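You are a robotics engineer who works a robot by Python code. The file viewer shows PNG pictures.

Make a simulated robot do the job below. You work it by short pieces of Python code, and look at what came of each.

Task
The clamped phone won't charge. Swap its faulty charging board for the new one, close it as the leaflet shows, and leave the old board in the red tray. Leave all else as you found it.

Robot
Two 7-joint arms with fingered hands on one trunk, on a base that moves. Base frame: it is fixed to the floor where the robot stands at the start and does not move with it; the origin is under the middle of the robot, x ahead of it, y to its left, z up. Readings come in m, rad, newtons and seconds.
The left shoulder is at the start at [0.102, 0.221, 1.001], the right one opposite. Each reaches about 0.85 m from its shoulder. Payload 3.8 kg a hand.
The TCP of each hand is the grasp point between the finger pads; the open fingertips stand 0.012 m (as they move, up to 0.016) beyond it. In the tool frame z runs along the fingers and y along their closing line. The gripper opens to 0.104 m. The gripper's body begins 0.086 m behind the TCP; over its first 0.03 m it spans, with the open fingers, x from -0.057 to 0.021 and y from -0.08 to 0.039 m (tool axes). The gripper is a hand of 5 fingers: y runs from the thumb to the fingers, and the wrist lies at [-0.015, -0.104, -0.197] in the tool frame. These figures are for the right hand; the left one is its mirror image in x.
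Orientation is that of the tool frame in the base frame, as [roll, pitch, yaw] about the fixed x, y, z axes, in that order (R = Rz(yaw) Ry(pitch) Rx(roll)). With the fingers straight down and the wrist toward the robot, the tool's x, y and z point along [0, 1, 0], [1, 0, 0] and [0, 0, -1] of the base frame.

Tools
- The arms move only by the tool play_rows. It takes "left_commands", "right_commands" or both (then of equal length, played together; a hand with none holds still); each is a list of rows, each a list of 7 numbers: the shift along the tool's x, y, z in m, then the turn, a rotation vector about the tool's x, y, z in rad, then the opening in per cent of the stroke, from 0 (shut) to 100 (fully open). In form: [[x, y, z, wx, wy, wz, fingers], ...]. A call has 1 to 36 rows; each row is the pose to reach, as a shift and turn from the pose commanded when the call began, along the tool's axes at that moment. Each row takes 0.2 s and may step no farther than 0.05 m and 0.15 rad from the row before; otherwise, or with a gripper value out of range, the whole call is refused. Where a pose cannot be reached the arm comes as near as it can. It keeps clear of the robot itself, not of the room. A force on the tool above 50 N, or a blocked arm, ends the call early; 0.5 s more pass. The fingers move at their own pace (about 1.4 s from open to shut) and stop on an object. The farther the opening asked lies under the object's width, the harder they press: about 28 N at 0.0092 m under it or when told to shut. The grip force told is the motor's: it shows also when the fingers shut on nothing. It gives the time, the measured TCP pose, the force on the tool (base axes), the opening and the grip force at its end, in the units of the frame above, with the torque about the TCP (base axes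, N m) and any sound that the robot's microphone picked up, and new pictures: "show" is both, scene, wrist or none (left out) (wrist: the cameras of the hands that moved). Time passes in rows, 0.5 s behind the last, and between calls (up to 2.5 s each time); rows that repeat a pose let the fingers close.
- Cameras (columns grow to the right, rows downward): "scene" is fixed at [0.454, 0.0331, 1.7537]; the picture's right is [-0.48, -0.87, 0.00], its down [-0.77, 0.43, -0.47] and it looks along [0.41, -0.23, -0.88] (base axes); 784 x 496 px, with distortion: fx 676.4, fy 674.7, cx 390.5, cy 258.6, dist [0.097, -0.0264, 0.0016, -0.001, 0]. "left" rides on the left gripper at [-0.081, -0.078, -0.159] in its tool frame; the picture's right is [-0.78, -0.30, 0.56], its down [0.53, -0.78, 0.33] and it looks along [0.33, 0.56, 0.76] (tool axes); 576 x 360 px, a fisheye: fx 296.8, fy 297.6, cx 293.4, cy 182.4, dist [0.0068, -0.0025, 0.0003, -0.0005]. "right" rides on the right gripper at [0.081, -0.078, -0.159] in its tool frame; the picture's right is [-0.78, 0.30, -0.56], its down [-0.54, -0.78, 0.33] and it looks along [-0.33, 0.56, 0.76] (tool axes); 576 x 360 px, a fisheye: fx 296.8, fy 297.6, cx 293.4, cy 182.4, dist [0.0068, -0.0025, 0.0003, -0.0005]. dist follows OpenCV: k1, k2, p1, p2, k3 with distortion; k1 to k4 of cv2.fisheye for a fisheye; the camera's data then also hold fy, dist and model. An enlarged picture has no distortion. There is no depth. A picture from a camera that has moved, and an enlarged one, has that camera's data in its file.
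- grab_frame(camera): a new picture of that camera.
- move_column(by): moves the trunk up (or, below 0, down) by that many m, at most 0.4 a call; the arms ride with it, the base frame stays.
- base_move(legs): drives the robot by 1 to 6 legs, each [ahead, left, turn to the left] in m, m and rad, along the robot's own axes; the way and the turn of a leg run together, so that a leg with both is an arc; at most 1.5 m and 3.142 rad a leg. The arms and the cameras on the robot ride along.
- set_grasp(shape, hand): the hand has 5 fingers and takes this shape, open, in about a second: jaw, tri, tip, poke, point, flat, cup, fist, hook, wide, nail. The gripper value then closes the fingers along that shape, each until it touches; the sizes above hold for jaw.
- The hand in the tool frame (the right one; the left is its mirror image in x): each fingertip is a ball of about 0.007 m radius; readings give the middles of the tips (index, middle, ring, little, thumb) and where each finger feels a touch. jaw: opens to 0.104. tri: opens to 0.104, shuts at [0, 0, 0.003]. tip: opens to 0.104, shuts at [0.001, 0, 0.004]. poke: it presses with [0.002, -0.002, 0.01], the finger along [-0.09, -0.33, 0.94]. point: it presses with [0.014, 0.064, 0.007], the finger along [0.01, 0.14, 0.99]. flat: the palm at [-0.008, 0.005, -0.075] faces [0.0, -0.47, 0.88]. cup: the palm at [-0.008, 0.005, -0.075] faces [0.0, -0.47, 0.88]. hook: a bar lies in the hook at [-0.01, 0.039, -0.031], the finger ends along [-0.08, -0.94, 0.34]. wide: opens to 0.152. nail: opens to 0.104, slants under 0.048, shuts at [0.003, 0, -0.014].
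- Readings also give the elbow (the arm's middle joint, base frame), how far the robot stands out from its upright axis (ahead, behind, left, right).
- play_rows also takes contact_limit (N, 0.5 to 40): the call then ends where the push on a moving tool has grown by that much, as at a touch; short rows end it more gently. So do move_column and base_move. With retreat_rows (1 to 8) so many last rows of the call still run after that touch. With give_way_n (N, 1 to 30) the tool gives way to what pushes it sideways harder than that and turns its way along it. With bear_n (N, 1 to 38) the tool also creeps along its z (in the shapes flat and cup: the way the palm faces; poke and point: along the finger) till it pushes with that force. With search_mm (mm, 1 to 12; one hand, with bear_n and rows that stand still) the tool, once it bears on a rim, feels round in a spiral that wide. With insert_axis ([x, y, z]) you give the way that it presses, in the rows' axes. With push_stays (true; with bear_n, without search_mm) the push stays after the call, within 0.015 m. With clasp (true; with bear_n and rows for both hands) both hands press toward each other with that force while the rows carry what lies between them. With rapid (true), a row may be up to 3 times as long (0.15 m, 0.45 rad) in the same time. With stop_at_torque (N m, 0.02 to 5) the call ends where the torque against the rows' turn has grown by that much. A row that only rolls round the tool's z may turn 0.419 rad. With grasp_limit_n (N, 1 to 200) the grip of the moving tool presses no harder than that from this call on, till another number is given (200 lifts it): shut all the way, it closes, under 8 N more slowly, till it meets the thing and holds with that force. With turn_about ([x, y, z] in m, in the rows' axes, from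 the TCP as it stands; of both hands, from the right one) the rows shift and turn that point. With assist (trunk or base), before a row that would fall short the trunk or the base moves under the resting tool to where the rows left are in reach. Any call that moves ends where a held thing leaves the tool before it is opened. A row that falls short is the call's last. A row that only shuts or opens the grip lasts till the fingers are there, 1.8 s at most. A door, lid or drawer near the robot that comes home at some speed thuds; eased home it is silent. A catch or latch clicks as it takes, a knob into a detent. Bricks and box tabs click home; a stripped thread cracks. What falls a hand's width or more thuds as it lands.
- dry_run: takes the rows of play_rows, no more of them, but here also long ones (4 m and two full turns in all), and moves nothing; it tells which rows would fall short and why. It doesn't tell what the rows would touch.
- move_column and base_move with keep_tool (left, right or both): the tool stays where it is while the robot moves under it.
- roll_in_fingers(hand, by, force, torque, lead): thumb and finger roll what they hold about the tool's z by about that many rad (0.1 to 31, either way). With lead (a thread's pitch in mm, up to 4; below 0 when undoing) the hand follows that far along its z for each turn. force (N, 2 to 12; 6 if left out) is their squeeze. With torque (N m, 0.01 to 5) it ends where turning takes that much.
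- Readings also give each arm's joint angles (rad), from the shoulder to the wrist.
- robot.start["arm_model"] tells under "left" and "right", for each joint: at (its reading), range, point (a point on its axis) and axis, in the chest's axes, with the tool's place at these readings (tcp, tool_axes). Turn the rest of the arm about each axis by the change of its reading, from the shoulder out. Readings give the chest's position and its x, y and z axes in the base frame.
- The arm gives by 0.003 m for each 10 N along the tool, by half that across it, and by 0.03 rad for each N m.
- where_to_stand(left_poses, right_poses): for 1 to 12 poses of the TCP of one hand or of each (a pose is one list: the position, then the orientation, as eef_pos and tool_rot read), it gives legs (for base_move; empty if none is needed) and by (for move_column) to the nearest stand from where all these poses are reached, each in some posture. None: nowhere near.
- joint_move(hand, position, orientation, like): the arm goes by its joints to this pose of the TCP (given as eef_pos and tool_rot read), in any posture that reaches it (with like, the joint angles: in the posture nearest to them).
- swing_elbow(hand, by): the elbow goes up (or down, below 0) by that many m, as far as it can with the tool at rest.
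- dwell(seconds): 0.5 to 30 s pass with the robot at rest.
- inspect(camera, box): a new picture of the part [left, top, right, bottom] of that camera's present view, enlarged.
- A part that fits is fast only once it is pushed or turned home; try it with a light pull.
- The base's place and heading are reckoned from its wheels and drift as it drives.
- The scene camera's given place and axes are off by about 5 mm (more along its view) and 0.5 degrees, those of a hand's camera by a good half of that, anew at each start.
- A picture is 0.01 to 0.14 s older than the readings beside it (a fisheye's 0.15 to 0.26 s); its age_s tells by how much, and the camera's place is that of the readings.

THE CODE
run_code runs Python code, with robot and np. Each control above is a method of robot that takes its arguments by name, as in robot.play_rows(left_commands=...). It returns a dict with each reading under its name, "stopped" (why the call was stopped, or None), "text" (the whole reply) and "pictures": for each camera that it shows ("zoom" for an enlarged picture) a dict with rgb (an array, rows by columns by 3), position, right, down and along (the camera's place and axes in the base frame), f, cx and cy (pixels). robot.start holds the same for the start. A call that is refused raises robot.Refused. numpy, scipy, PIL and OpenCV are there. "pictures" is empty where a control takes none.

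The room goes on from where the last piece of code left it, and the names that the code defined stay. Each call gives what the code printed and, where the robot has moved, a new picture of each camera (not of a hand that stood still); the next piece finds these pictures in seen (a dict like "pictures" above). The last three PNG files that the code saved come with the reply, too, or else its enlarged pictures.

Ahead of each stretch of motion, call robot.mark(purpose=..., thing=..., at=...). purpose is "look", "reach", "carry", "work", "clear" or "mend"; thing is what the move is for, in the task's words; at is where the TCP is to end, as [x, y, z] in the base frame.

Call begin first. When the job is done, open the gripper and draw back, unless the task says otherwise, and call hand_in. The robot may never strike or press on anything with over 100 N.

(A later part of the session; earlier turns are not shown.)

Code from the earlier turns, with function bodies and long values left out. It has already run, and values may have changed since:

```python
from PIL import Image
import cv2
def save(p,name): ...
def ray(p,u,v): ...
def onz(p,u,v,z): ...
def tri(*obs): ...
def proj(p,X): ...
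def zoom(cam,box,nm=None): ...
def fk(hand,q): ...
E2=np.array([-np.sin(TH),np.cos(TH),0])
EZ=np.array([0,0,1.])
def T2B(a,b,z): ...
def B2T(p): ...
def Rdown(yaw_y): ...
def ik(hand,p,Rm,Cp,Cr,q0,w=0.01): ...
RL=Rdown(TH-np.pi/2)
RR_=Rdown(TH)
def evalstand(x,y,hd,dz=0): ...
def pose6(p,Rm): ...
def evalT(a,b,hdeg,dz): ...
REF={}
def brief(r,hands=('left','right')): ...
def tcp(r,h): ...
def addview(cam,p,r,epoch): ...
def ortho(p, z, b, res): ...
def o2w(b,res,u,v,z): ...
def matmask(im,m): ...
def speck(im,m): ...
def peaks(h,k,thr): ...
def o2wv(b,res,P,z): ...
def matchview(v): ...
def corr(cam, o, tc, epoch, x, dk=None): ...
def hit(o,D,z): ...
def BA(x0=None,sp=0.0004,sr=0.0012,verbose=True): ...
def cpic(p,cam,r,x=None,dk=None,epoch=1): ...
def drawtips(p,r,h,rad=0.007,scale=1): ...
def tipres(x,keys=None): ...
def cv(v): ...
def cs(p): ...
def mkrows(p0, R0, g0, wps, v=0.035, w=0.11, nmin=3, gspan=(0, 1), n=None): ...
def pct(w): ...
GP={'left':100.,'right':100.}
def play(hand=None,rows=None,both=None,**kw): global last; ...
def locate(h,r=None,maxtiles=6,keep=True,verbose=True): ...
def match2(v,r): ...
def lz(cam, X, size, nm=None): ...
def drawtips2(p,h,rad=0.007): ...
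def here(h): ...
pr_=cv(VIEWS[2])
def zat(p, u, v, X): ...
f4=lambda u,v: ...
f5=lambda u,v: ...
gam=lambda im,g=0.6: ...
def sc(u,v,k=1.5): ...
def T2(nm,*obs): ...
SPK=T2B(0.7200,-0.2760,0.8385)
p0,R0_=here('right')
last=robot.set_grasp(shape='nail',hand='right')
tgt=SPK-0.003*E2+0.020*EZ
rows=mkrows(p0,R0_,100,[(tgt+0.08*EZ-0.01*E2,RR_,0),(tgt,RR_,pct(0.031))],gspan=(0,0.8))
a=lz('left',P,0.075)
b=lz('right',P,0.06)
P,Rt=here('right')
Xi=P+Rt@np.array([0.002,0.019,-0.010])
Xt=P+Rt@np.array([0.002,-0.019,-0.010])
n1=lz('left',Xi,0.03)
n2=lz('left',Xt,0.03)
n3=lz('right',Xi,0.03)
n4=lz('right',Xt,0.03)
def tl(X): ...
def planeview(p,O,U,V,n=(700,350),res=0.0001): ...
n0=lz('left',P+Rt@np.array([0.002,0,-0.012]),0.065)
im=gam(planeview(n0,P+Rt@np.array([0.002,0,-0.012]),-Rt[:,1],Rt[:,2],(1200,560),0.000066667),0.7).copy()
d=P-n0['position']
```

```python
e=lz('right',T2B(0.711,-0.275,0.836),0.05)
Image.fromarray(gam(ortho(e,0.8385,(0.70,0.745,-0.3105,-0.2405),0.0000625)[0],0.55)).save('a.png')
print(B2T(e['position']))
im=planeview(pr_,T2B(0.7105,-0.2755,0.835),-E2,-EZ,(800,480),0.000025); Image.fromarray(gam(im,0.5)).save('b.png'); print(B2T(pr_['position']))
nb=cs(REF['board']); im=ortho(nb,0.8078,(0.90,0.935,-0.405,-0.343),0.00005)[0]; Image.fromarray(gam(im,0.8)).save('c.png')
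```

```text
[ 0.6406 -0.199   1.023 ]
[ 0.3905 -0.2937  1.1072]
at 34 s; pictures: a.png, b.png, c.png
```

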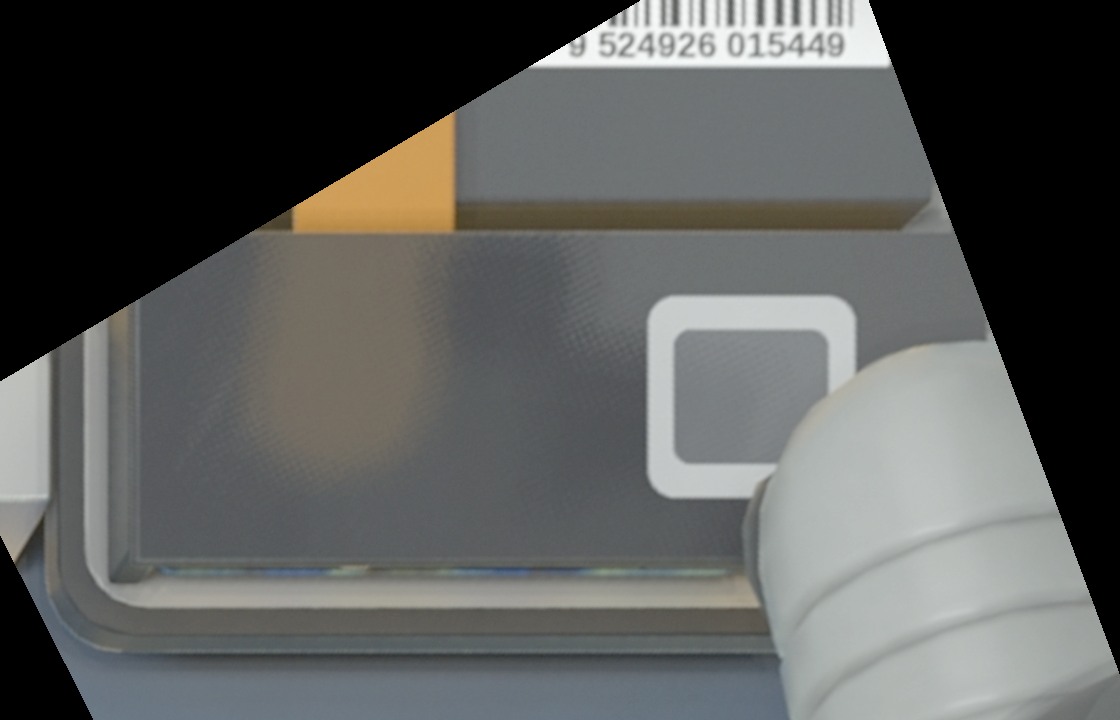

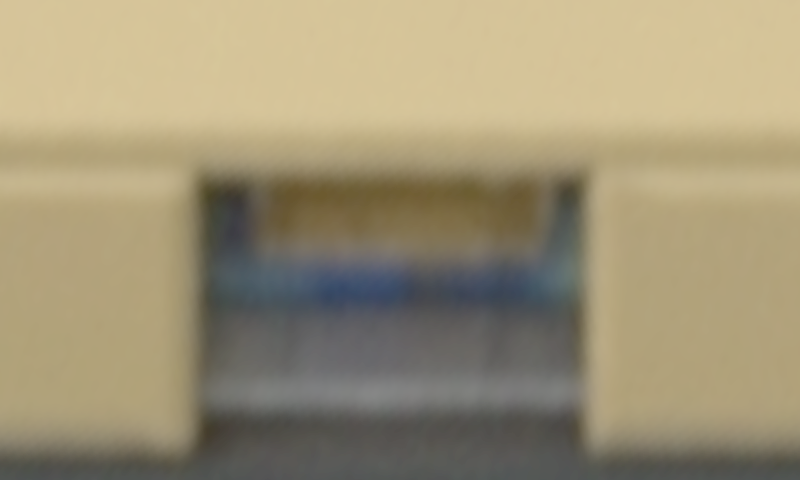

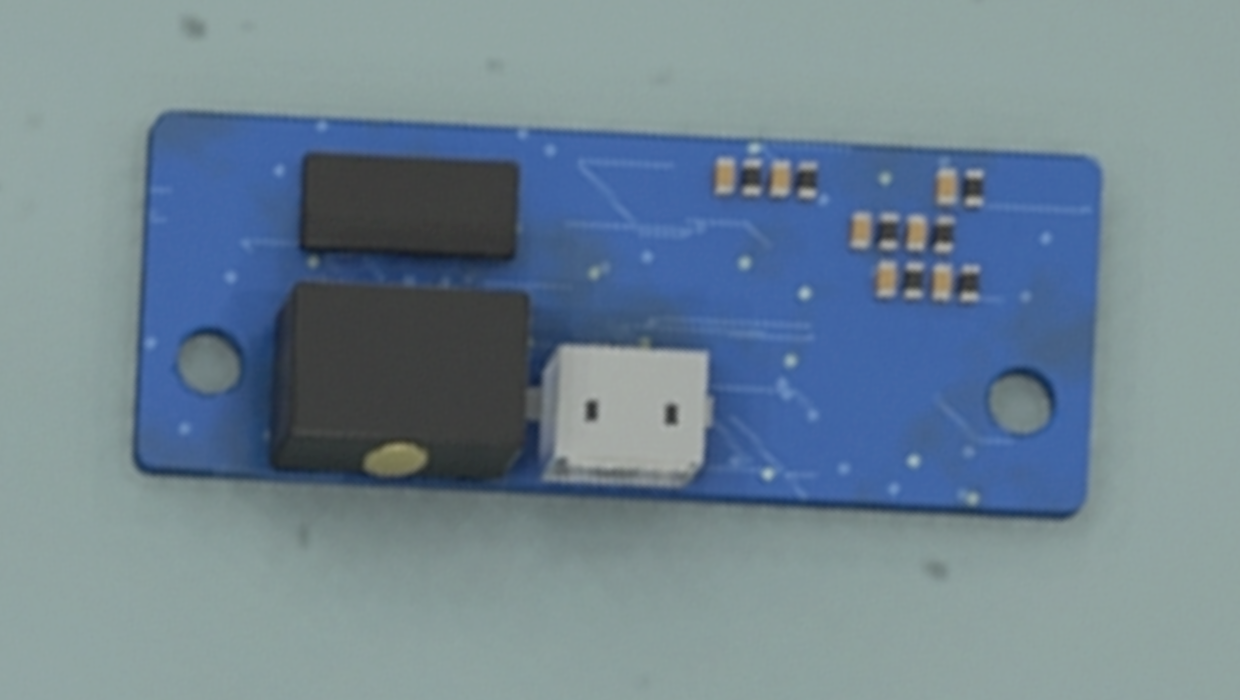

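```python
NAIL={'right':np.array([0.0028,-0.0012,-0.0100])}
def tcp_for(h,X,Rm): return X-Rm@NAIL[h]
tgt=tcp_for('right',T2B(0.7200,-0.2765,0.836),RR_); print(B2T(tgt))
robot.mark(purpose='reach',thing='the speaker bracket',at=list(map(float,tgt)))
p0,R0_=here('right'); g=GP['right']
play('right',mkrows(p0,R0_,g,[(tgt+0.003*EZ,RR_,g)],n=5))
P,Rt=locate('right'); print('nail',B2T(P+Rt@NAIL['right']))
d=Rt.T@((tgt-P)*[1,1,0]); d=d if np.linalg.norm(d)>0.001 else d*0
play('right',[[float(d[0]),float(d[1]),0,0,0,0,g]]*4,bear_n=3); print(last['right_fingertips'],last.get('right_touch'))
P,Rt=locate('right'); print('nail',B2T(P+Rt@NAIL['right'])); locate('left',keep=False)
def side(h='right',nm='a',size=0.06,cam='left'):
    P,Rt=here(h); C=P+Rt@NAIL[h]
    a=lz(cam,C+0.003*EZ,size); b=lz(h,C+0.003*EZ,size)
    Image.fromarray(gam(np.hstack([a['rgb'],b['rgb']]),0.7)).save(nm+'.png'); return a,b
side();
```

```text
[ 0.7212 -0.2793  0.826 ]
stopped: None t 35.7
right T [ 0.7237 -0.2809  0.8264] B [0.7683, -0.1109, 0.8264] rot [3.141, -0.001, 1.798] F [0.0, 0.6, 0.8] M [0.02, 0.04, 0.04] w 0.0317 gf 0.1 elb [ 0.3265 -0.4258  0.9392]
TEXT: ["right joints allow a turn about the tool's z of: [1.047, -3.665]"]
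locate right n [81, 29, 18, 25, 9] dk [-1.82  0.47  1.96 -0.27 -1.24  2.97] sd [0.02 0.02 0.03] med 0.18 TCP [ 0.7231 -0.282   0.8294] rot err(T,mrad) [-0.7  0.3  2.3]
nail [ 0.7219 -0.2792  0.8394]
stopped: None t 36.6
right T [ 0.7216 -0.2785  0.8233] B [0.7657, -0.109, 0.8233] rot [3.139, -0.001, 1.798] F [0.4, 0.1, 2.3] M [0.04, -0.03, -0.02] w 0.032 gf 0.0 elb [ 0.3238 -0.4231  0.9396]
TEXT: ["right joints allow a turn about the tool's z of: [1.047, -3.665]"]
[[0.0022, 0.0236, -0.0152], [-0.0088, -0.0038, -0.0466], [-0.0252, -0.0066, -0.0551], [-0.036, -0.0076, -0.0625], [0.0022, -0.0244, -0.0147]] [[0.0063, 0.0188, -0.0073], None, None, None, None]
locate right n [81, 31, 21, 21, 8, 34] dk [-2.35  1.05  0.7   0.38 -1.69  3.42] sd [0.02 0.02 0.03] med 0.18 TCP [ 0.7215 -0.2802  0.8267] rot err(T,mrad) [-1. -1.  1.]
nail [ 0.7203 -0.2774  0.8367]
locate left n [63, 32, 31] dk [-1.27 -0.    0.91 -0.57 -1.17  0.61] sd [0.03 0.03 0.05] med 0.19 TCP [ 0.795  -0.1022  0.8746] rot err(T,mrad) [2.4 2.3 1. ]
at 37 s; pictures: scene, right, a.png
```

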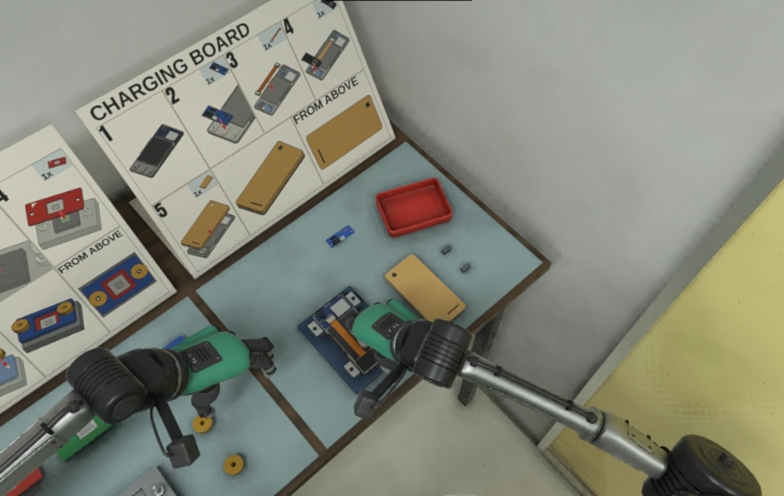

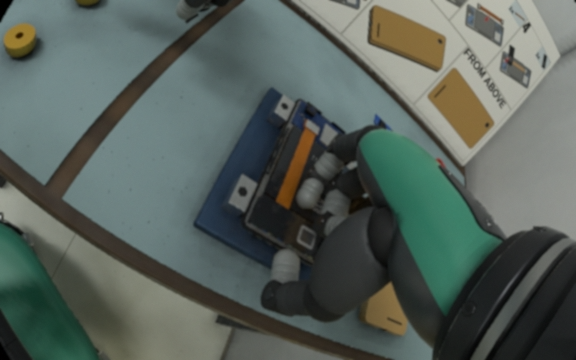

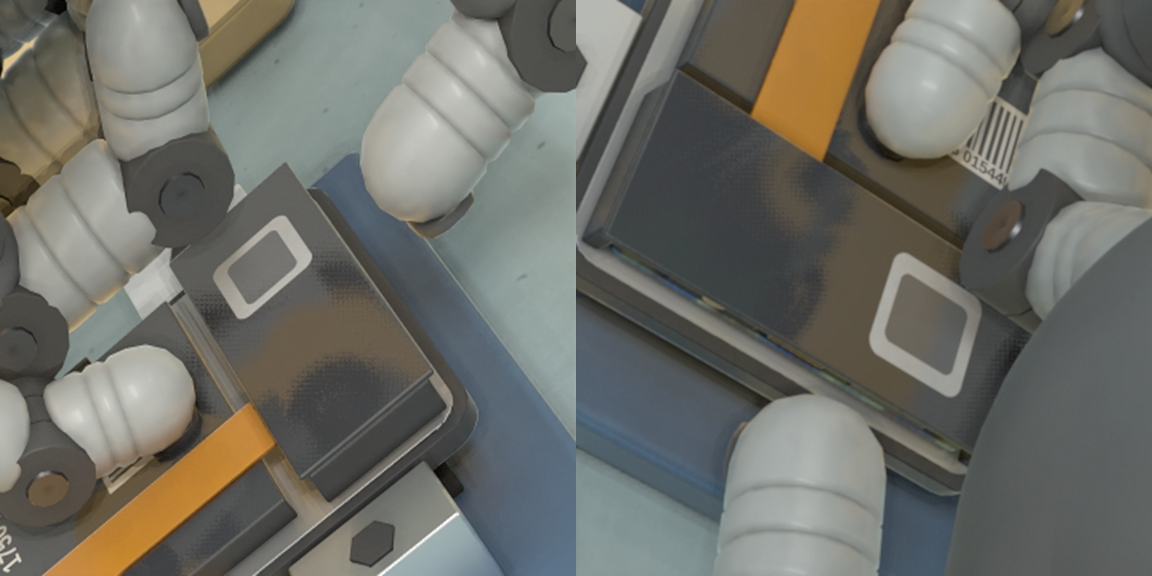

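```python
NAIL['right'][2]=-0.0094
play('right',[[0,0,0,0,0,0,0.]],bear_n=3,grasp_limit_n=6); print(last['right_fingertips'],last.get('right_touch'))
P,Rt=locate('right'); print('nail',B2T(P+Rt@NAIL['right'])); locate('left',keep=False)
SPK_SEAT=(P.copy(),Rt.copy()); SPK_PICS=side()
```

```text
stopped: None t 38.4
right T [ 0.7209 -0.2783  0.8239] B [0.765, -0.109, 0.8239] rot [3.139, -0.001, 1.798] F [1.9, 0.0, 3.6] M [-0.02, 0.03, 0.0] w 0.0166 gf 4.7 elb [ 0.3252 -0.4223  0.9365]
TEXT: ["right joints allow a turn about the tool's z of: [1.047, -3.665]"]
[[0.0032, 0.0152, -0.0137], [-0.0083, -0.0043, -0.0517], [-0.025, -0.0073, -0.0605], [-0.0364, -0.0082, -0.0664], [0.0021, -0.0157, -0.0146]] [[0.0027, 0.0109, -0.01], None, None, None, [0.0024, -0.0101, -0.0097]]
locate right n [83, 23, 23, 22, 9] dk [-1.18 -0.65  0.02 -1.24 -0.9   2.43] sd [0.02 0.02 0.04] med 0.17 TCP [ 0.7195 -0.2789  0.8263] rot err(T,mrad) [-0.3 -3.   0.3]
nail [ 0.7182 -0.2761  0.8357]
locate left n [66, 33, 31] dk [-1.42  0.29  0.92 -0.47 -1.04  0.48] sd [0.03 0.03 0.05] med 0.18 TCP [ 0.7952 -0.1021  0.8745] rot err(T,mrad) [2.3 2.6 1. ]
at 38 s; pictures: scene, right, a.png
```

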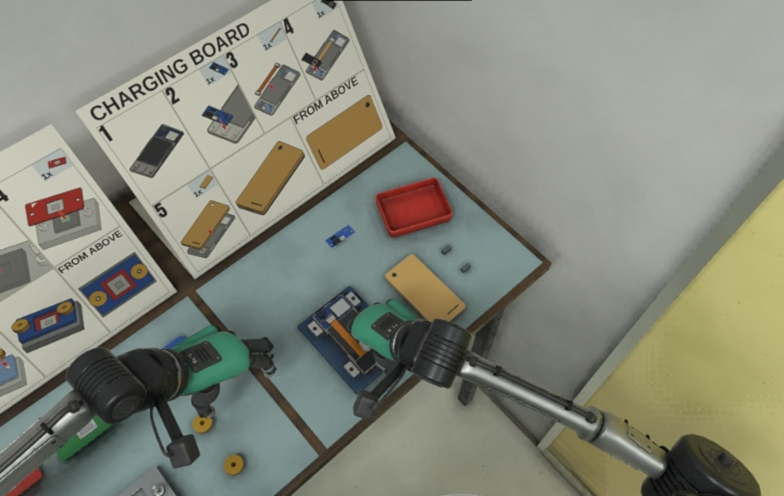

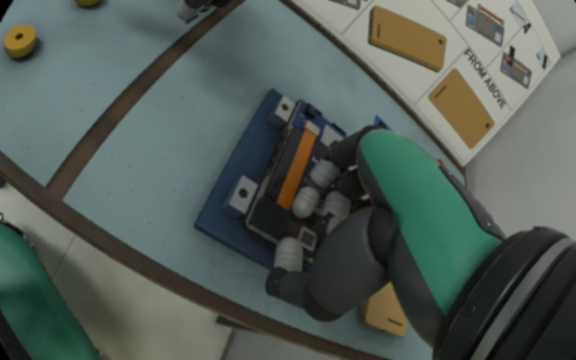

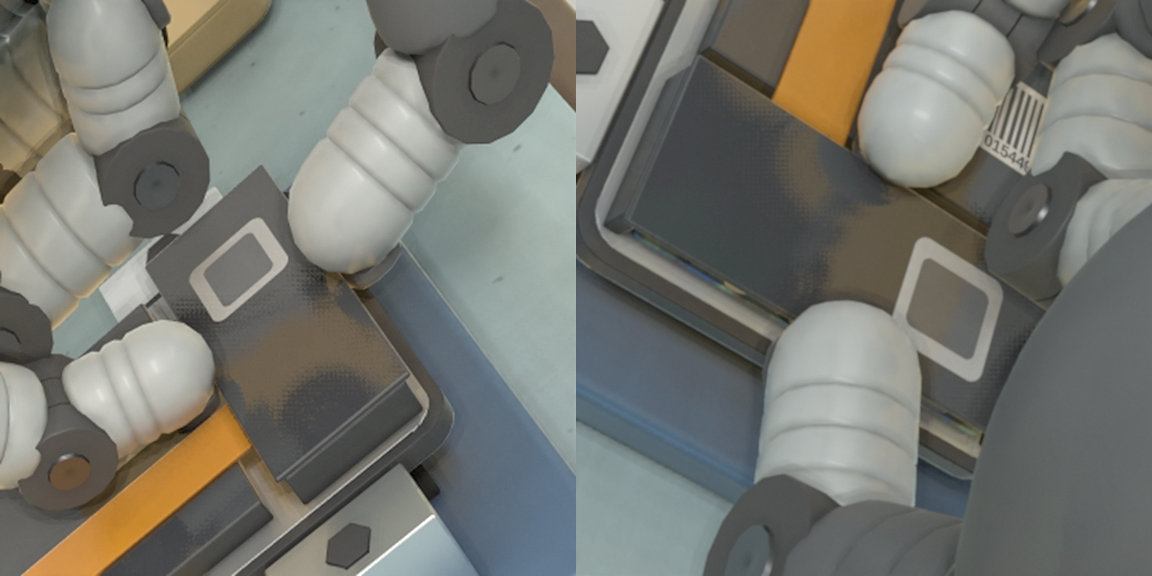

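```python
robot.mark(purpose='work',thing='the speaker bracket',at=list(map(float,P+0.018*EZ)))
rows=[[*map(float,Rt.T@(EZ*d)),0,0,0,0.] for d in [0.001,0.002,0.003,0.0045,0.006,0.008,0.011,0.0145,0.018]]
play('right',rows,contact_limit=18); print(last['right_fingertips'],last.get('right_touch'))
P,Rt=locate('right'); print('nail',B2T(P+Rt@NAIL['right'])); locate('left',keep=False)
side(size=0.075);
```

```text
stopped: None t 40.5
right T [ 0.7202 -0.2789  0.8411] B [0.7645, -0.1097, 0.8411] rot [3.141, -0.001, 1.798] F [-0.8, -0.1, 0.5] M [0.01, -0.01, 0.03] w 0.0147 gf 5.2 elb [ 0.333  -0.4259  0.9401]
TEXT: ["right joints allow a turn about the tool's z of: [1.047, -3.665]", 'heard: pop']
[[0.0028, 0.0135, -0.0128], [-0.0085, -0.0027, -0.0567], [-0.0249, -0.0063, -0.0628], [-0.0364, -0.007, -0.0673], [0.0021, -0.0157, -0.0146]] [[0.001, 0.0094, -0.0083], None, None, None, [0.0037, -0.0116, -0.0091]]
locate right n [81, 19, 24, 22, 11] dk [-1.76 -0.73  1.28 -2.7  -3.16 -0.54] sd [0.02 0.02 0.04] med 0.14 TCP [ 0.7169 -0.2813  0.8406] rot err(T,mrad) [-0.9 -0.9  1.6]
nail [ 0.7157 -0.2785  0.85  ]
locate left n [69, 32, 29] dk [-1.18 -0.36  0.75 -0.82 -1.06  0.71] sd [0.03 0.03 0.05] med 0.26 TCP [ 0.795  -0.1022  0.8746] rot err(T,mrad) [3.4 1.9 0.9]
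at 40 s; pictures: scene, right, a.png
```

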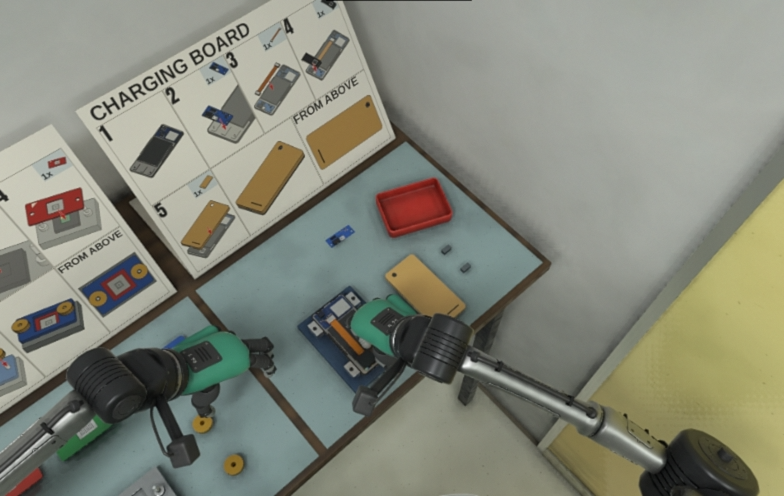

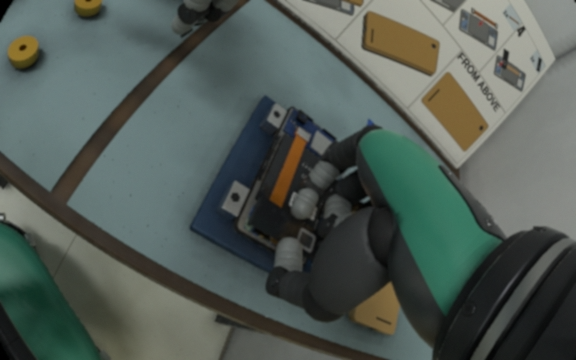

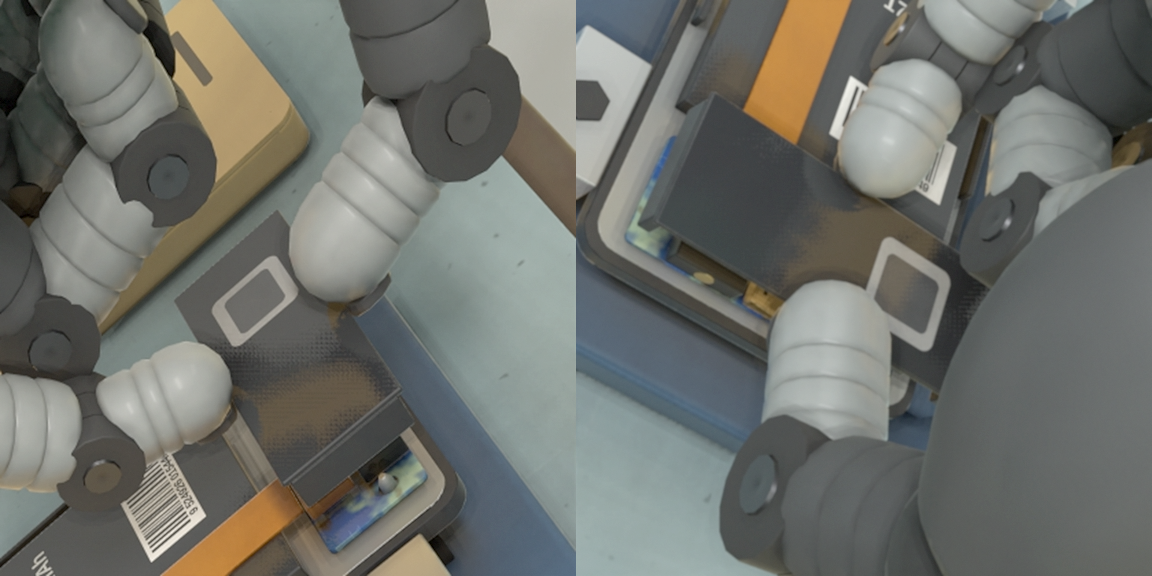

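```python
SPK_R=T2B(0.696,-0.500,0.8105)
tgt=tcp_for('right',SPK_R,RR_)
q,e,pts_,mg=ik('right',tgt,RR_,np.array(last['chest position']),np.array(last['chest axes']).T,np.array(last['right_joint angles'])); print(e,mg,B2T(pts_[3]),B2T(pts_[5]))
robot.mark(purpose='carry',thing='the speaker bracket',at=list(map(float,tgt)))
p0,R0_=here('right')
rows=mkrows(p0,R0_,0,[(p0+0.015*EZ-0.03*E2,RR_,0),(tgt+0.05*EZ,RR_,0),(tgt+0.007*EZ,RR_,0)],v=0.032)
print(len(rows),robot.dry_run(right_commands=rows)['text'].split('\n')[0])
play('right',rows)
P,Rt=locate('right'); print('nail',B2T(P+Rt@NAIL['right']))
rows=[[*map(float,Rt.T@(-EZ*d)),0,0,0,0.] for d in np.arange(0.002,0.0141,0.001)]
play('right',rows,contact_limit=2); print(last['right_fingertips'],last.get('right_touch'))
P,Rt=locate('right'); print('nail',B2T(P+Rt@NAIL['right'])); locate('left',keep=False)
side(size=0.08,nm='c');
sa2=lz('scene',T2B(0.725,-0.2755,0.835),0.07); la2=lz('left',T2B(0.725,-0.2755,0.835),0.06)
Image.fromarray(gam(cv2.resize(sa2['rgb'],None,fx=1.5,fy=1.5,interpolation=cv2.INTER_CUBIC),0.7)).save('a.png')
Image.fromarray(gam(cv2.resize(la2['rgb'],None,fx=1.5,fy=1.5,interpolation=cv2.INTER_CUBIC),0.7)).save('b.png')
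```

```text
0.00011874781342936515 0.7682204688749716 [ 0.2692 -0.4578  0.9854] [ 0.5927 -0.5178  0.9983]
11 every row is in reach
stopped: None t 43.1
right T [ 0.7007 -0.4998  0.8079] B [0.7952, -0.3294, 0.8079] rot [-3.138, 0.001, 1.795] F [-0.2, 0.0, -0.8] M [-0.01, -0.03, 0.03] w 0.0146 gf 4.7 elb [ 0.2722 -0.4655  0.9934]
TEXT: ["right joints allow a turn about the tool's z of: [1.745, -2.793]"]
locate right n [55, 21, 18, 51, 18] dk [ 0.52  0.36  2.53 -1.13  1.81  1.38] sd [0.02 0.02 0.04] med 0.15 TCP [ 0.7    -0.4978  0.8093] rot err(T,mrad) [-0.4  3.8 -0.2]
nail [ 0.6989 -0.495   0.8187]
stopped: stopped in row 11 (right hand): the force on the tool changed by as much as was asked; the commanded pose now lies on the row's line, as far along as the tool got t 45.8
right T [ 0.7    -0.499   0.7998] B [0.7943, -0.3287, 0.7998] rot [-3.138, 0.003, 1.795] F [0.5, 0.0, 0.5] M [-0.01, 0.02, 0.02] w 0.0146 gf 5.2 elb [ 0.2742 -0.4636  0.9896]
TEXT: ["right joints allow a turn about the tool's z of: [1.92, -2.793]", "stopped in row 11 (right hand): the force on the tool changed by as much as was asked; the commanded pose now lies on the row's line, as far along as the tool got"]
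[[0.0028, 0.0135, -0.0128], [-0.0085, -0.0027, -0.0567], [-0.0249, -0.0063, -0.0628], [-0.0364, -0.007, -0.0673], [0.0021, -0.0157, -0.0146]] [[0.0011, 0.0101, -0.0089], None, None, None, [0.0035, -0.0115, -0.009]]
locate right n [51, 24, 14, 23, 16] dk [-1.35 -1.38  1.13 -0.28  1.3   2.15] sd [0.03 0.02 0.04] med 0.14 TCP [ 0.7    -0.4976  0.802 ] rot err(T,mrad) [-4.6  2.6 -1.6]
nail [ 0.6988 -0.4948  0.8113]
locate left n [88, 35, 33, 76] dk [-1.13 -0.23  0.95 -0.7  -1.04  0.54] sd [0.02 0.02 0.04] med 0.28 TCP [ 0.7949 -0.1022  0.8744] rot err(T,mrad) [2.4 2.  1.1]
at 46 s; pictures: scene, right, c.png, a.png, b.png
```

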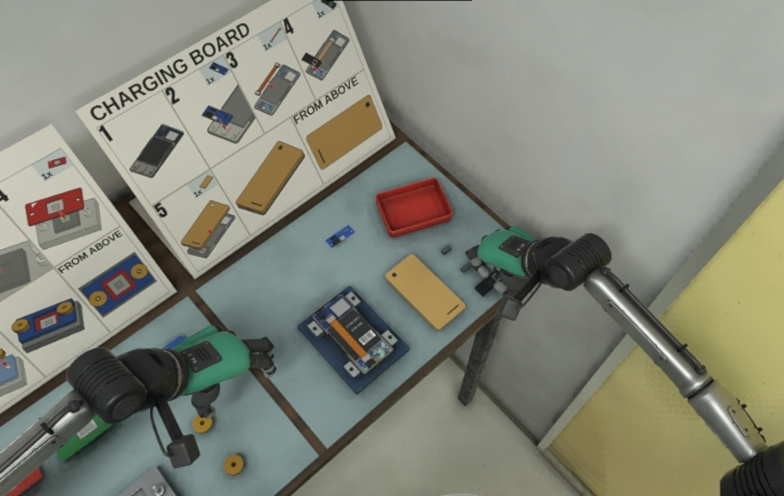

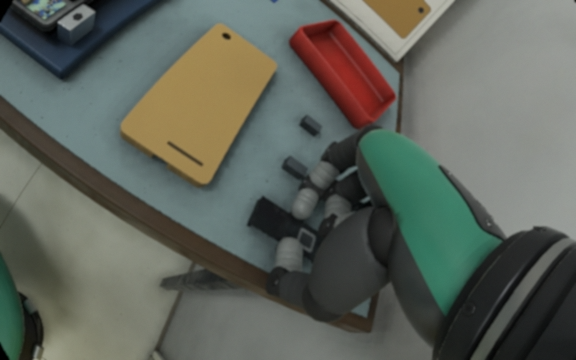

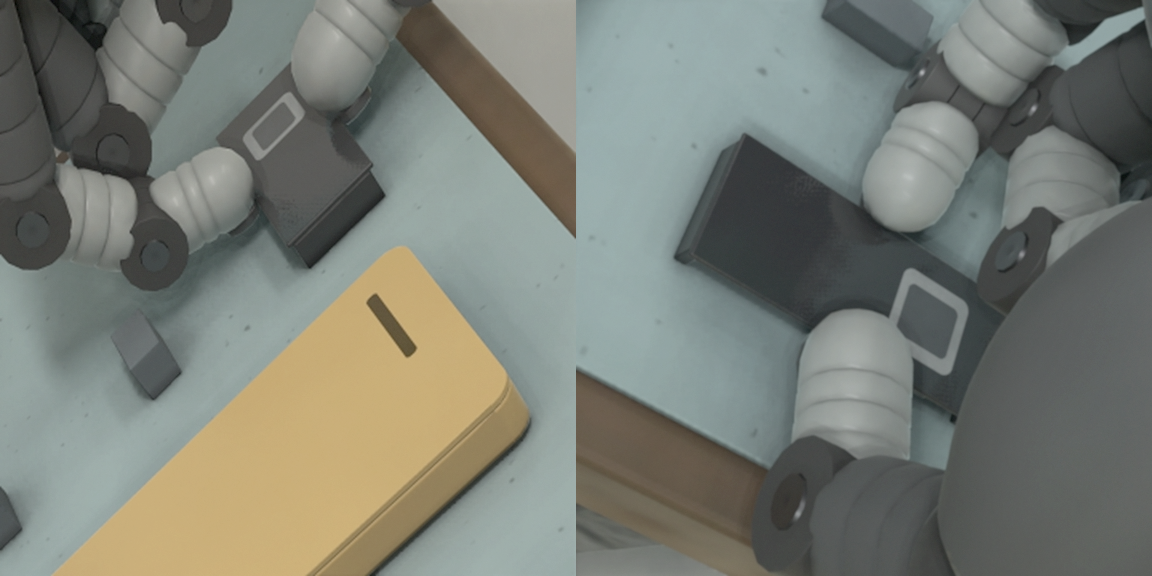

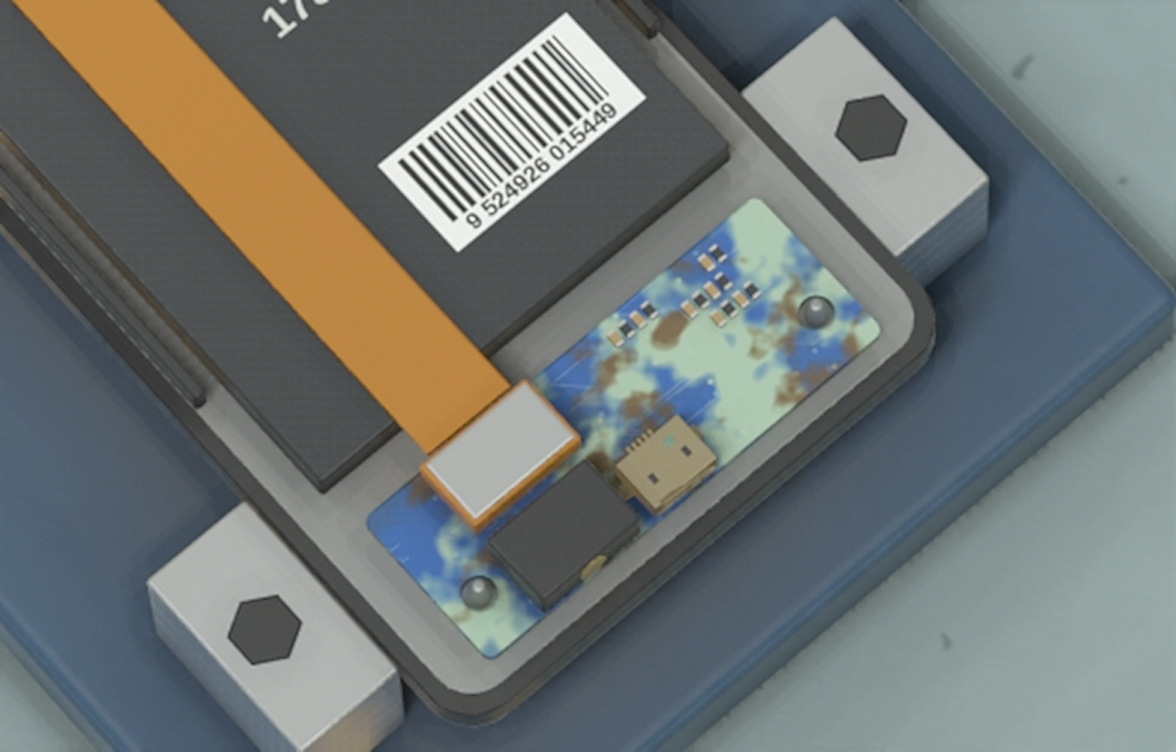

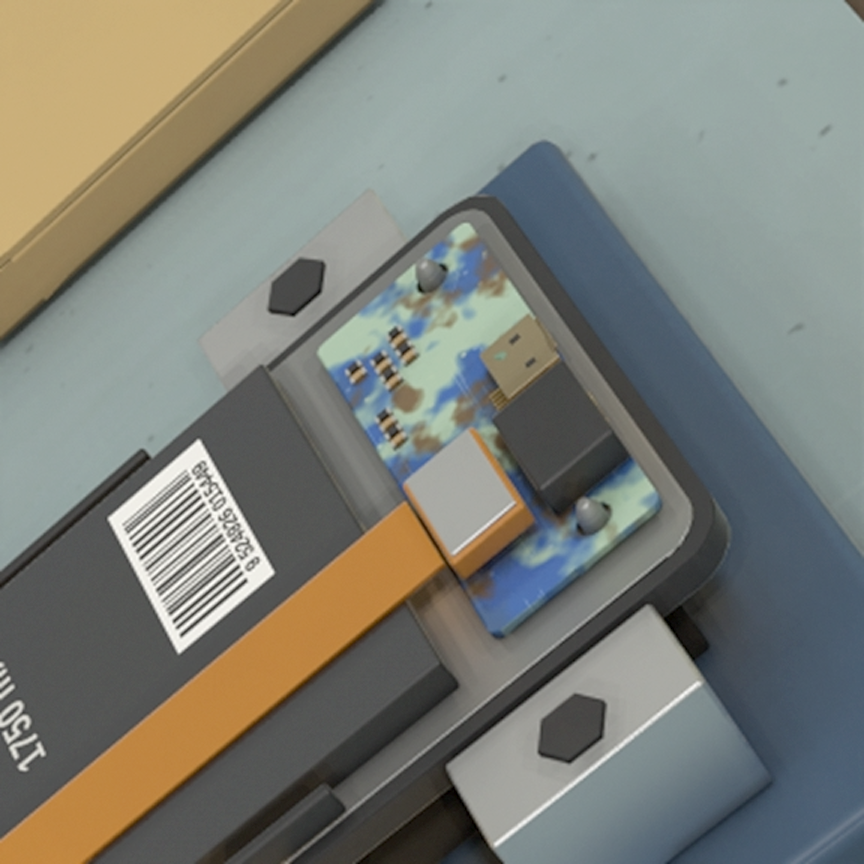

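```python
SPK_REL=(P.copy(),Rt.copy())
T2('dowel L tip',(sa2,*sc(479,584)),(la2,*sc(586,501)))
T2('dowel R tip',(sa2,*sc(817,304)),(la2,*sc(425,263)))
c1=T2('plug N: FL',(sa2,*sc(427,467)),(la2,*sc(453,556)))
c2=T2('plug N: NL',(sa2,*sc(474,519)),(la2,*sc(515,507)))
c3=T2('plug N: NR',(sa2,*sc(573,438)),(la2,*sc(469,432)))
c4=T2('plug N: FR',(sa2,*sc(525,386)),(la2,*sc(408,481)))
T2('usb hole L',(sa2,*sc(654,479)),(la2,*sc(531,362))); T2('usb hole R',(sa2,*sc(687,451)),(la2,*sc(515,339)))
T2('jack FL',(sa2,*sc(489,541)),(la2,*sc(542,484))); T2('jack NL',(sa2,*sc(545,600)),(la2,*sc(612,430)))
T2('board FR',(sa2,*sc(755,194)),(la2,*sc(315,353))); T2('board FL',(sa2,*sc(363,521)),(la2,*sc(496,636)))
T2('board NL',(sa2,*sc(487,660)),(la2,*sc(662,501))); T2('board NR',(sa2,*sc(884,332)),(la2,*sc(469,219)))
sb2=lz('scene',T2B(0.795,-0.27,0.835),0.07); lb2=lz('left',T2B(0.80,-0.264,0.835),0.05)
FLEXREF=dict(sa=sa2,la=la2,sb=sb2,lb=lb2,s=lz('scene',T2B(0.762,-0.27,0.835),0.11))
Image.fromarray(gam(ortho(FLEXREF['s'],0.8372,(0.705,0.815,-0.3105,-0.2405),0.0001)[0],0.7)).save('a.png')
Image.fromarray(gam(cv2.resize(sb2['rgb'],None,fx=1.5,fy=1.5,interpolation=cv2.INTER_CUBIC),0.7)).save('b.png')
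Image.fromarray(gam(cv2.resize(lb2['rgb'],None,fx=1.5,fy=1.5,interpolation=cv2.INTER_CUBIC),0.7)).save('c.png')
```

```text
dowel L tip [ 0.7164 -0.2552  0.8357] [0.0002, 0.0002]
dowel R tip [ 0.7164 -0.2959  0.8354] [0.0001, 0.0001]
plug N: FL [ 0.7278 -0.2587  0.8373] [0.0001, 0.0001]
plug N: NL [ 0.7212 -0.2587  0.8371] [0.0001, 0.0001]
plug N: NR [ 0.7211 -0.2704  0.8372] [0.0, 0.0]
plug N: FR [ 0.7277 -0.2703  0.8375] [0.0, 0.0]
usb hole L [ 0.7135 -0.2736  0.8363] [0.0, 0.0]
usb hole R [ 0.7135 -0.2776  0.8362] [0.0, 0.0]
jack FL [ 0.7184 -0.2582  0.8376] [0.0001, 0.0001]
jack NL [ 0.7112 -0.2585  0.837 ] [0.0001, 0.0001]
board FR [ 0.7291 -0.2993  0.8334] [0.0, 0.0]
board FL [ 0.7287 -0.2517  0.8333] [0.0001, 0.0001]
board NL [ 0.7112 -0.2516  0.8335] [0.0001, 0.0001]
board NR [ 0.7109 -0.2992  0.8335] [0.0, 0.0]
at 46 s; pictures: a.png, b.png, c.png
```

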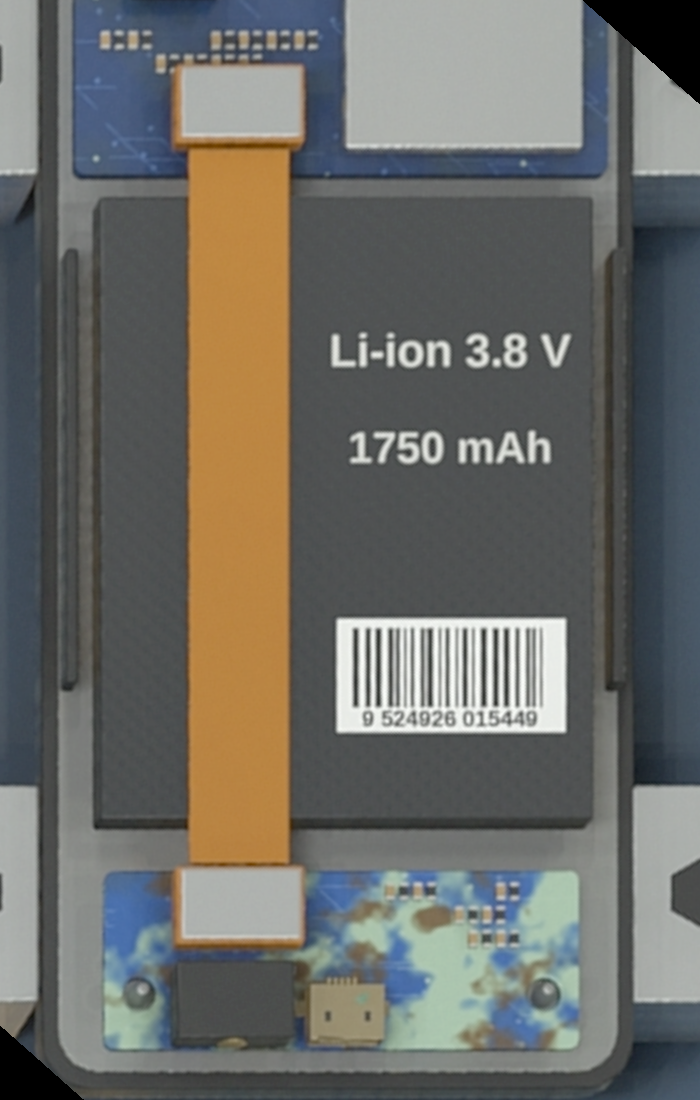

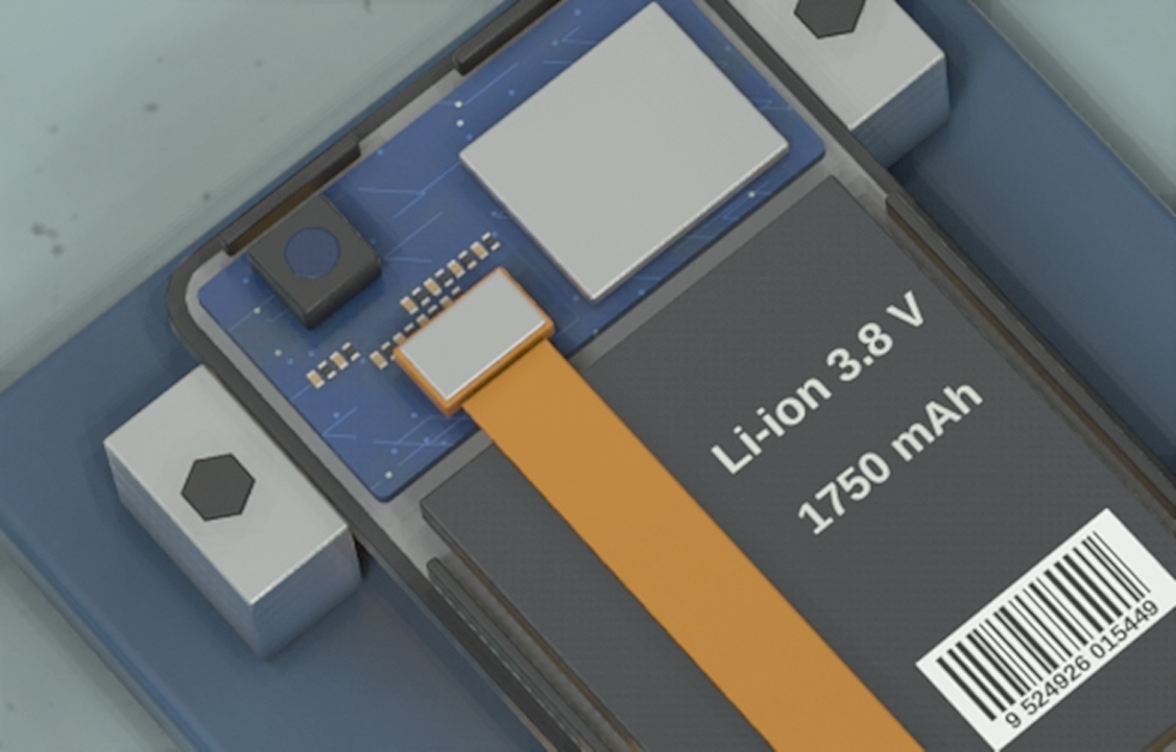

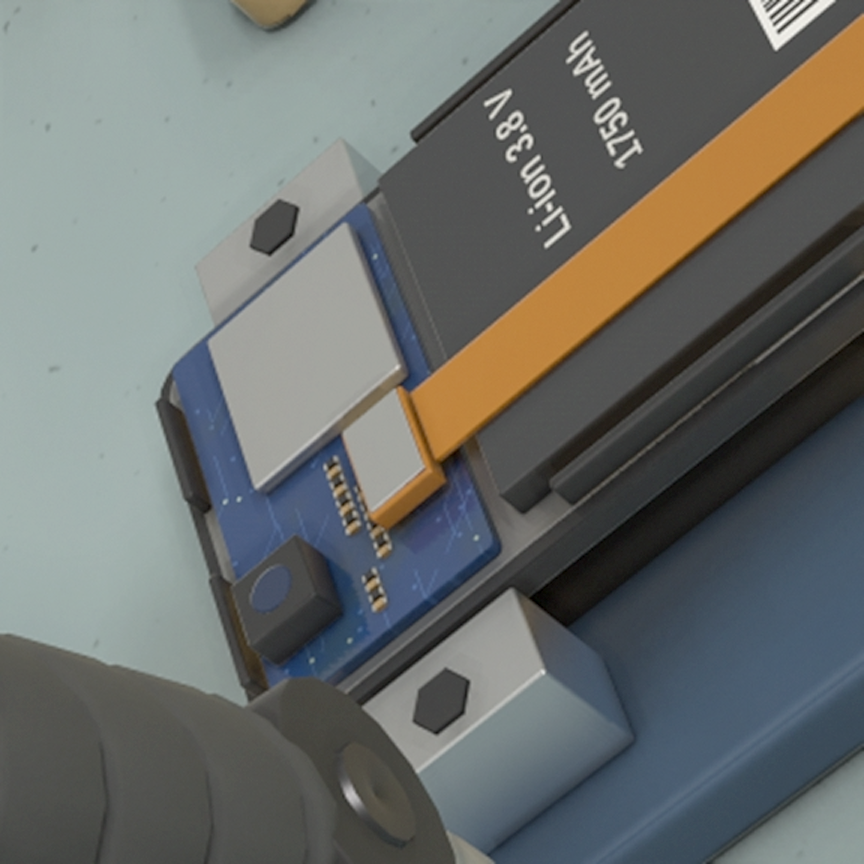

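```python
NAIL['left']=np.array([-0.0028,0.0,-0.0094])
FLEX=T2B(0.7645,-0.2645,0.836)
tl_=tcp_for('left',FLEX,RL)
robot.mark(purpose='reach',thing='the flex cable',at=list(map(float,tl_)))
pl0,Rl0=here('left'); pr0,Rr0=here('right')
last=robot.set_grasp(shape='nail',hand='left'); print(last['left_grip_width'])
RWAIT=T2B(0.69,-0.425,0.875)
g=pct(0.025)
rl=mkrows(pl0,Rl0,100,[(tl_+0.045*EZ+0.02*E2,RL,0),(tl_+0.014*EZ,RL,pct(0.016))],n=11,gspan=(0,0.7))
rr=[[0,0,0,0,0,0,g]]*2+mkrows(pr0,Rr0,g,[(pr0+0.05*EZ,RR_,g),(RWAIT,RR_,g)],n=9)
print(robot.dry_run(left_commands=rl,right_commands=rr)['text'])
play(both={'left':rl,'right':rr}); print(last['left_fingertips'])
P,Rt=locate('left'); locate('right'); print('nail',B2T(P+Rt@NAIL['left']))
a,b=side('left',cam='right',size=0.055)
```

```text
0.0948
every row is in reach
left fingertips at the last pose, as now bent (base frame): [[0.821, -0.14, 0.837], [0.816, -0.078, 0.882], [0.831, -0.071, 0.894], [0.842, -0.068, 0.9], [0.795, -0.026, 0.837]]
right fingertips at the last pose, as now bent (base frame): [[0.782, -0.255, 0.887], [0.768, -0.271, 0.929], [0.768, -0.287, 0.936], [0.77, -0.298, 0.941], [0.753, -0.263, 0.888]]
stopped: None t 49.5
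left T [ 0.7684 -0.2635  0.8396] B [0.808, -0.0839, 0.8396] rot [-3.137, 0.002, 0.227] F [0.4, -0.1, 0.0] M [-0.01, 0.02, 0.03] w 0.0159 gf 0.1 elb [0.7793 0.1705 1.0339]
right T [ 0.6908 -0.4259  0.8733] B [0.7689, -0.2596, 0.8733] rot [-3.138, 0.002, 1.794] F [-1.0, -0.2, 1.1] M [0.03, -0.02, 0.0] w 0.0254 gf 0.0 elb [ 0.2653 -0.4719  1.0063]
TEXT: ["left joints allow a turn about the tool's z of: [2.094, -3.142]", "right joints allow a turn about the tool's z of: [2.618, -3.142]"]
[[-0.0027, 0.015, -0.0136], [0.0099, -0.0038, -0.0474], [0.0253, -0.007, -0.0556], [0.0357, -0.0082, -0.0618], [-0.0028, -0.0152, -0.0155]]
locate left n [79, 31, 23, 31, 23] dk [ 1.31  0.22  0.91  0.23 -0.02  0.54] sd [0.02 0.01 0.03] med 0.2 TCP [ 0.7686 -0.2636  0.8401] rot err(T,mrad) [5.9 1.9 1. ]
locate right n [65, 23, 28, 18, 52, 14] dk [-1.62 -1.35  1.32  0.38  0.85  1.47] sd [0.02 0.03 0.04] med 0.24 TCP [ 0.6914 -0.4252  0.8748] rot err(T,mrad) [-3.9  2.6 -2.4]
nail [ 0.7659 -0.2636  0.8495]
at 50 s; pictures: scene, right, left, a.png
```

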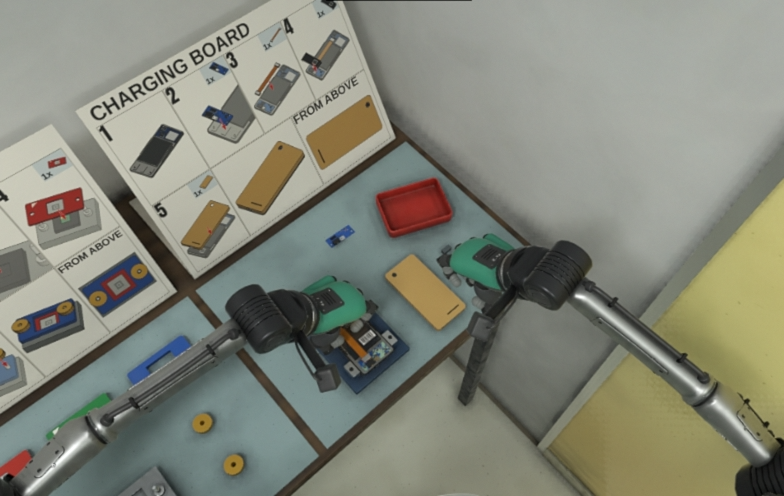

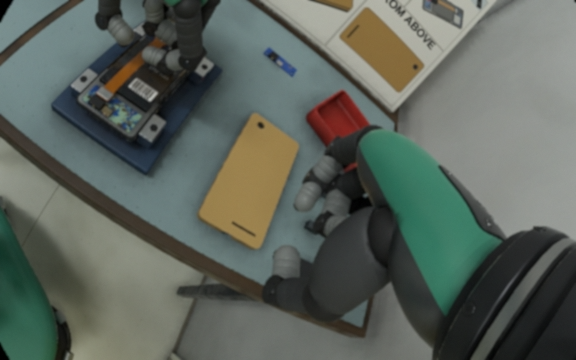

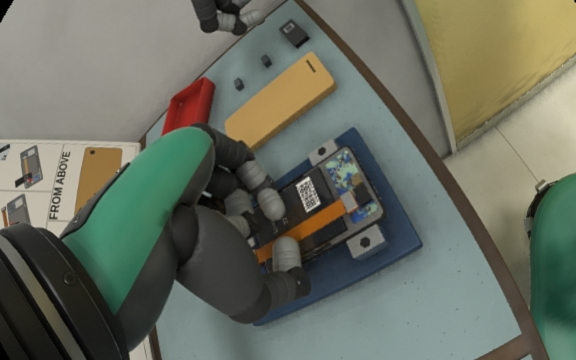

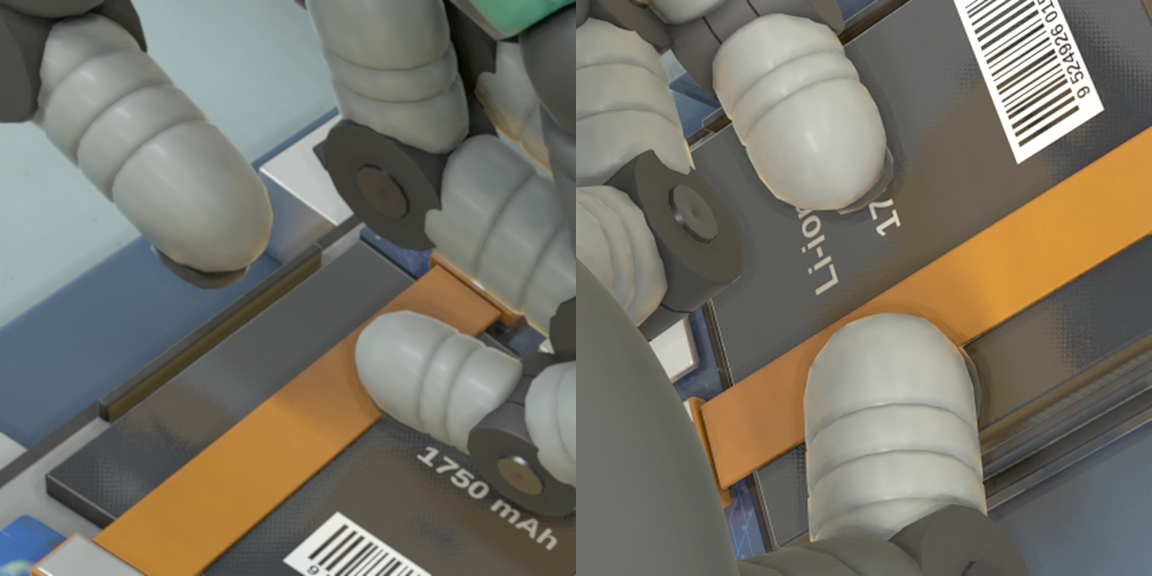

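```python
Xi,e1_=tri((a,405,361),(b,241,142)); Xt,e2_=tri((a,208,208),(b,313,397)); print(tl(Xi),e1_,tl(Xt),e2_,tl((Xi+Xt)/2),B2T((Xi+Xt)/2))
n=lz('right',P+Rt@np.array([-0.003,0,-0.012]),0.06)
im=gam(planeview(n,P+Rt@np.array([-0.003,0,-0.012]),Rt[:,1],Rt[:,2],(1200,560),0.000066667),0.7).copy()
for k in range(-8,9): cv2.line(im,(600+k*75,0),(600+k*75,559),(255,0,0) if k==0 else (0,90,255),1)
for k in range(-3,4): cv2.line(im,(0,280+k*75+30),(1199,280+k*75+30),(255,0,0) if k==0 else (0,90,255),1)
Image.fromarray(im).save('a.png'); print(B2T(n['position']))
```

```text
[-0.0061  0.0117 -0.0193] [0.0002, 0.0002] [-0.0038 -0.0146 -0.0174] [0.0001, 0.0001] [-0.005  -0.0015 -0.0183] [ 0.7637 -0.2622  0.8585]
[ 0.6119 -0.3454  1.0347]
at 50 s; pictures: a.png
```

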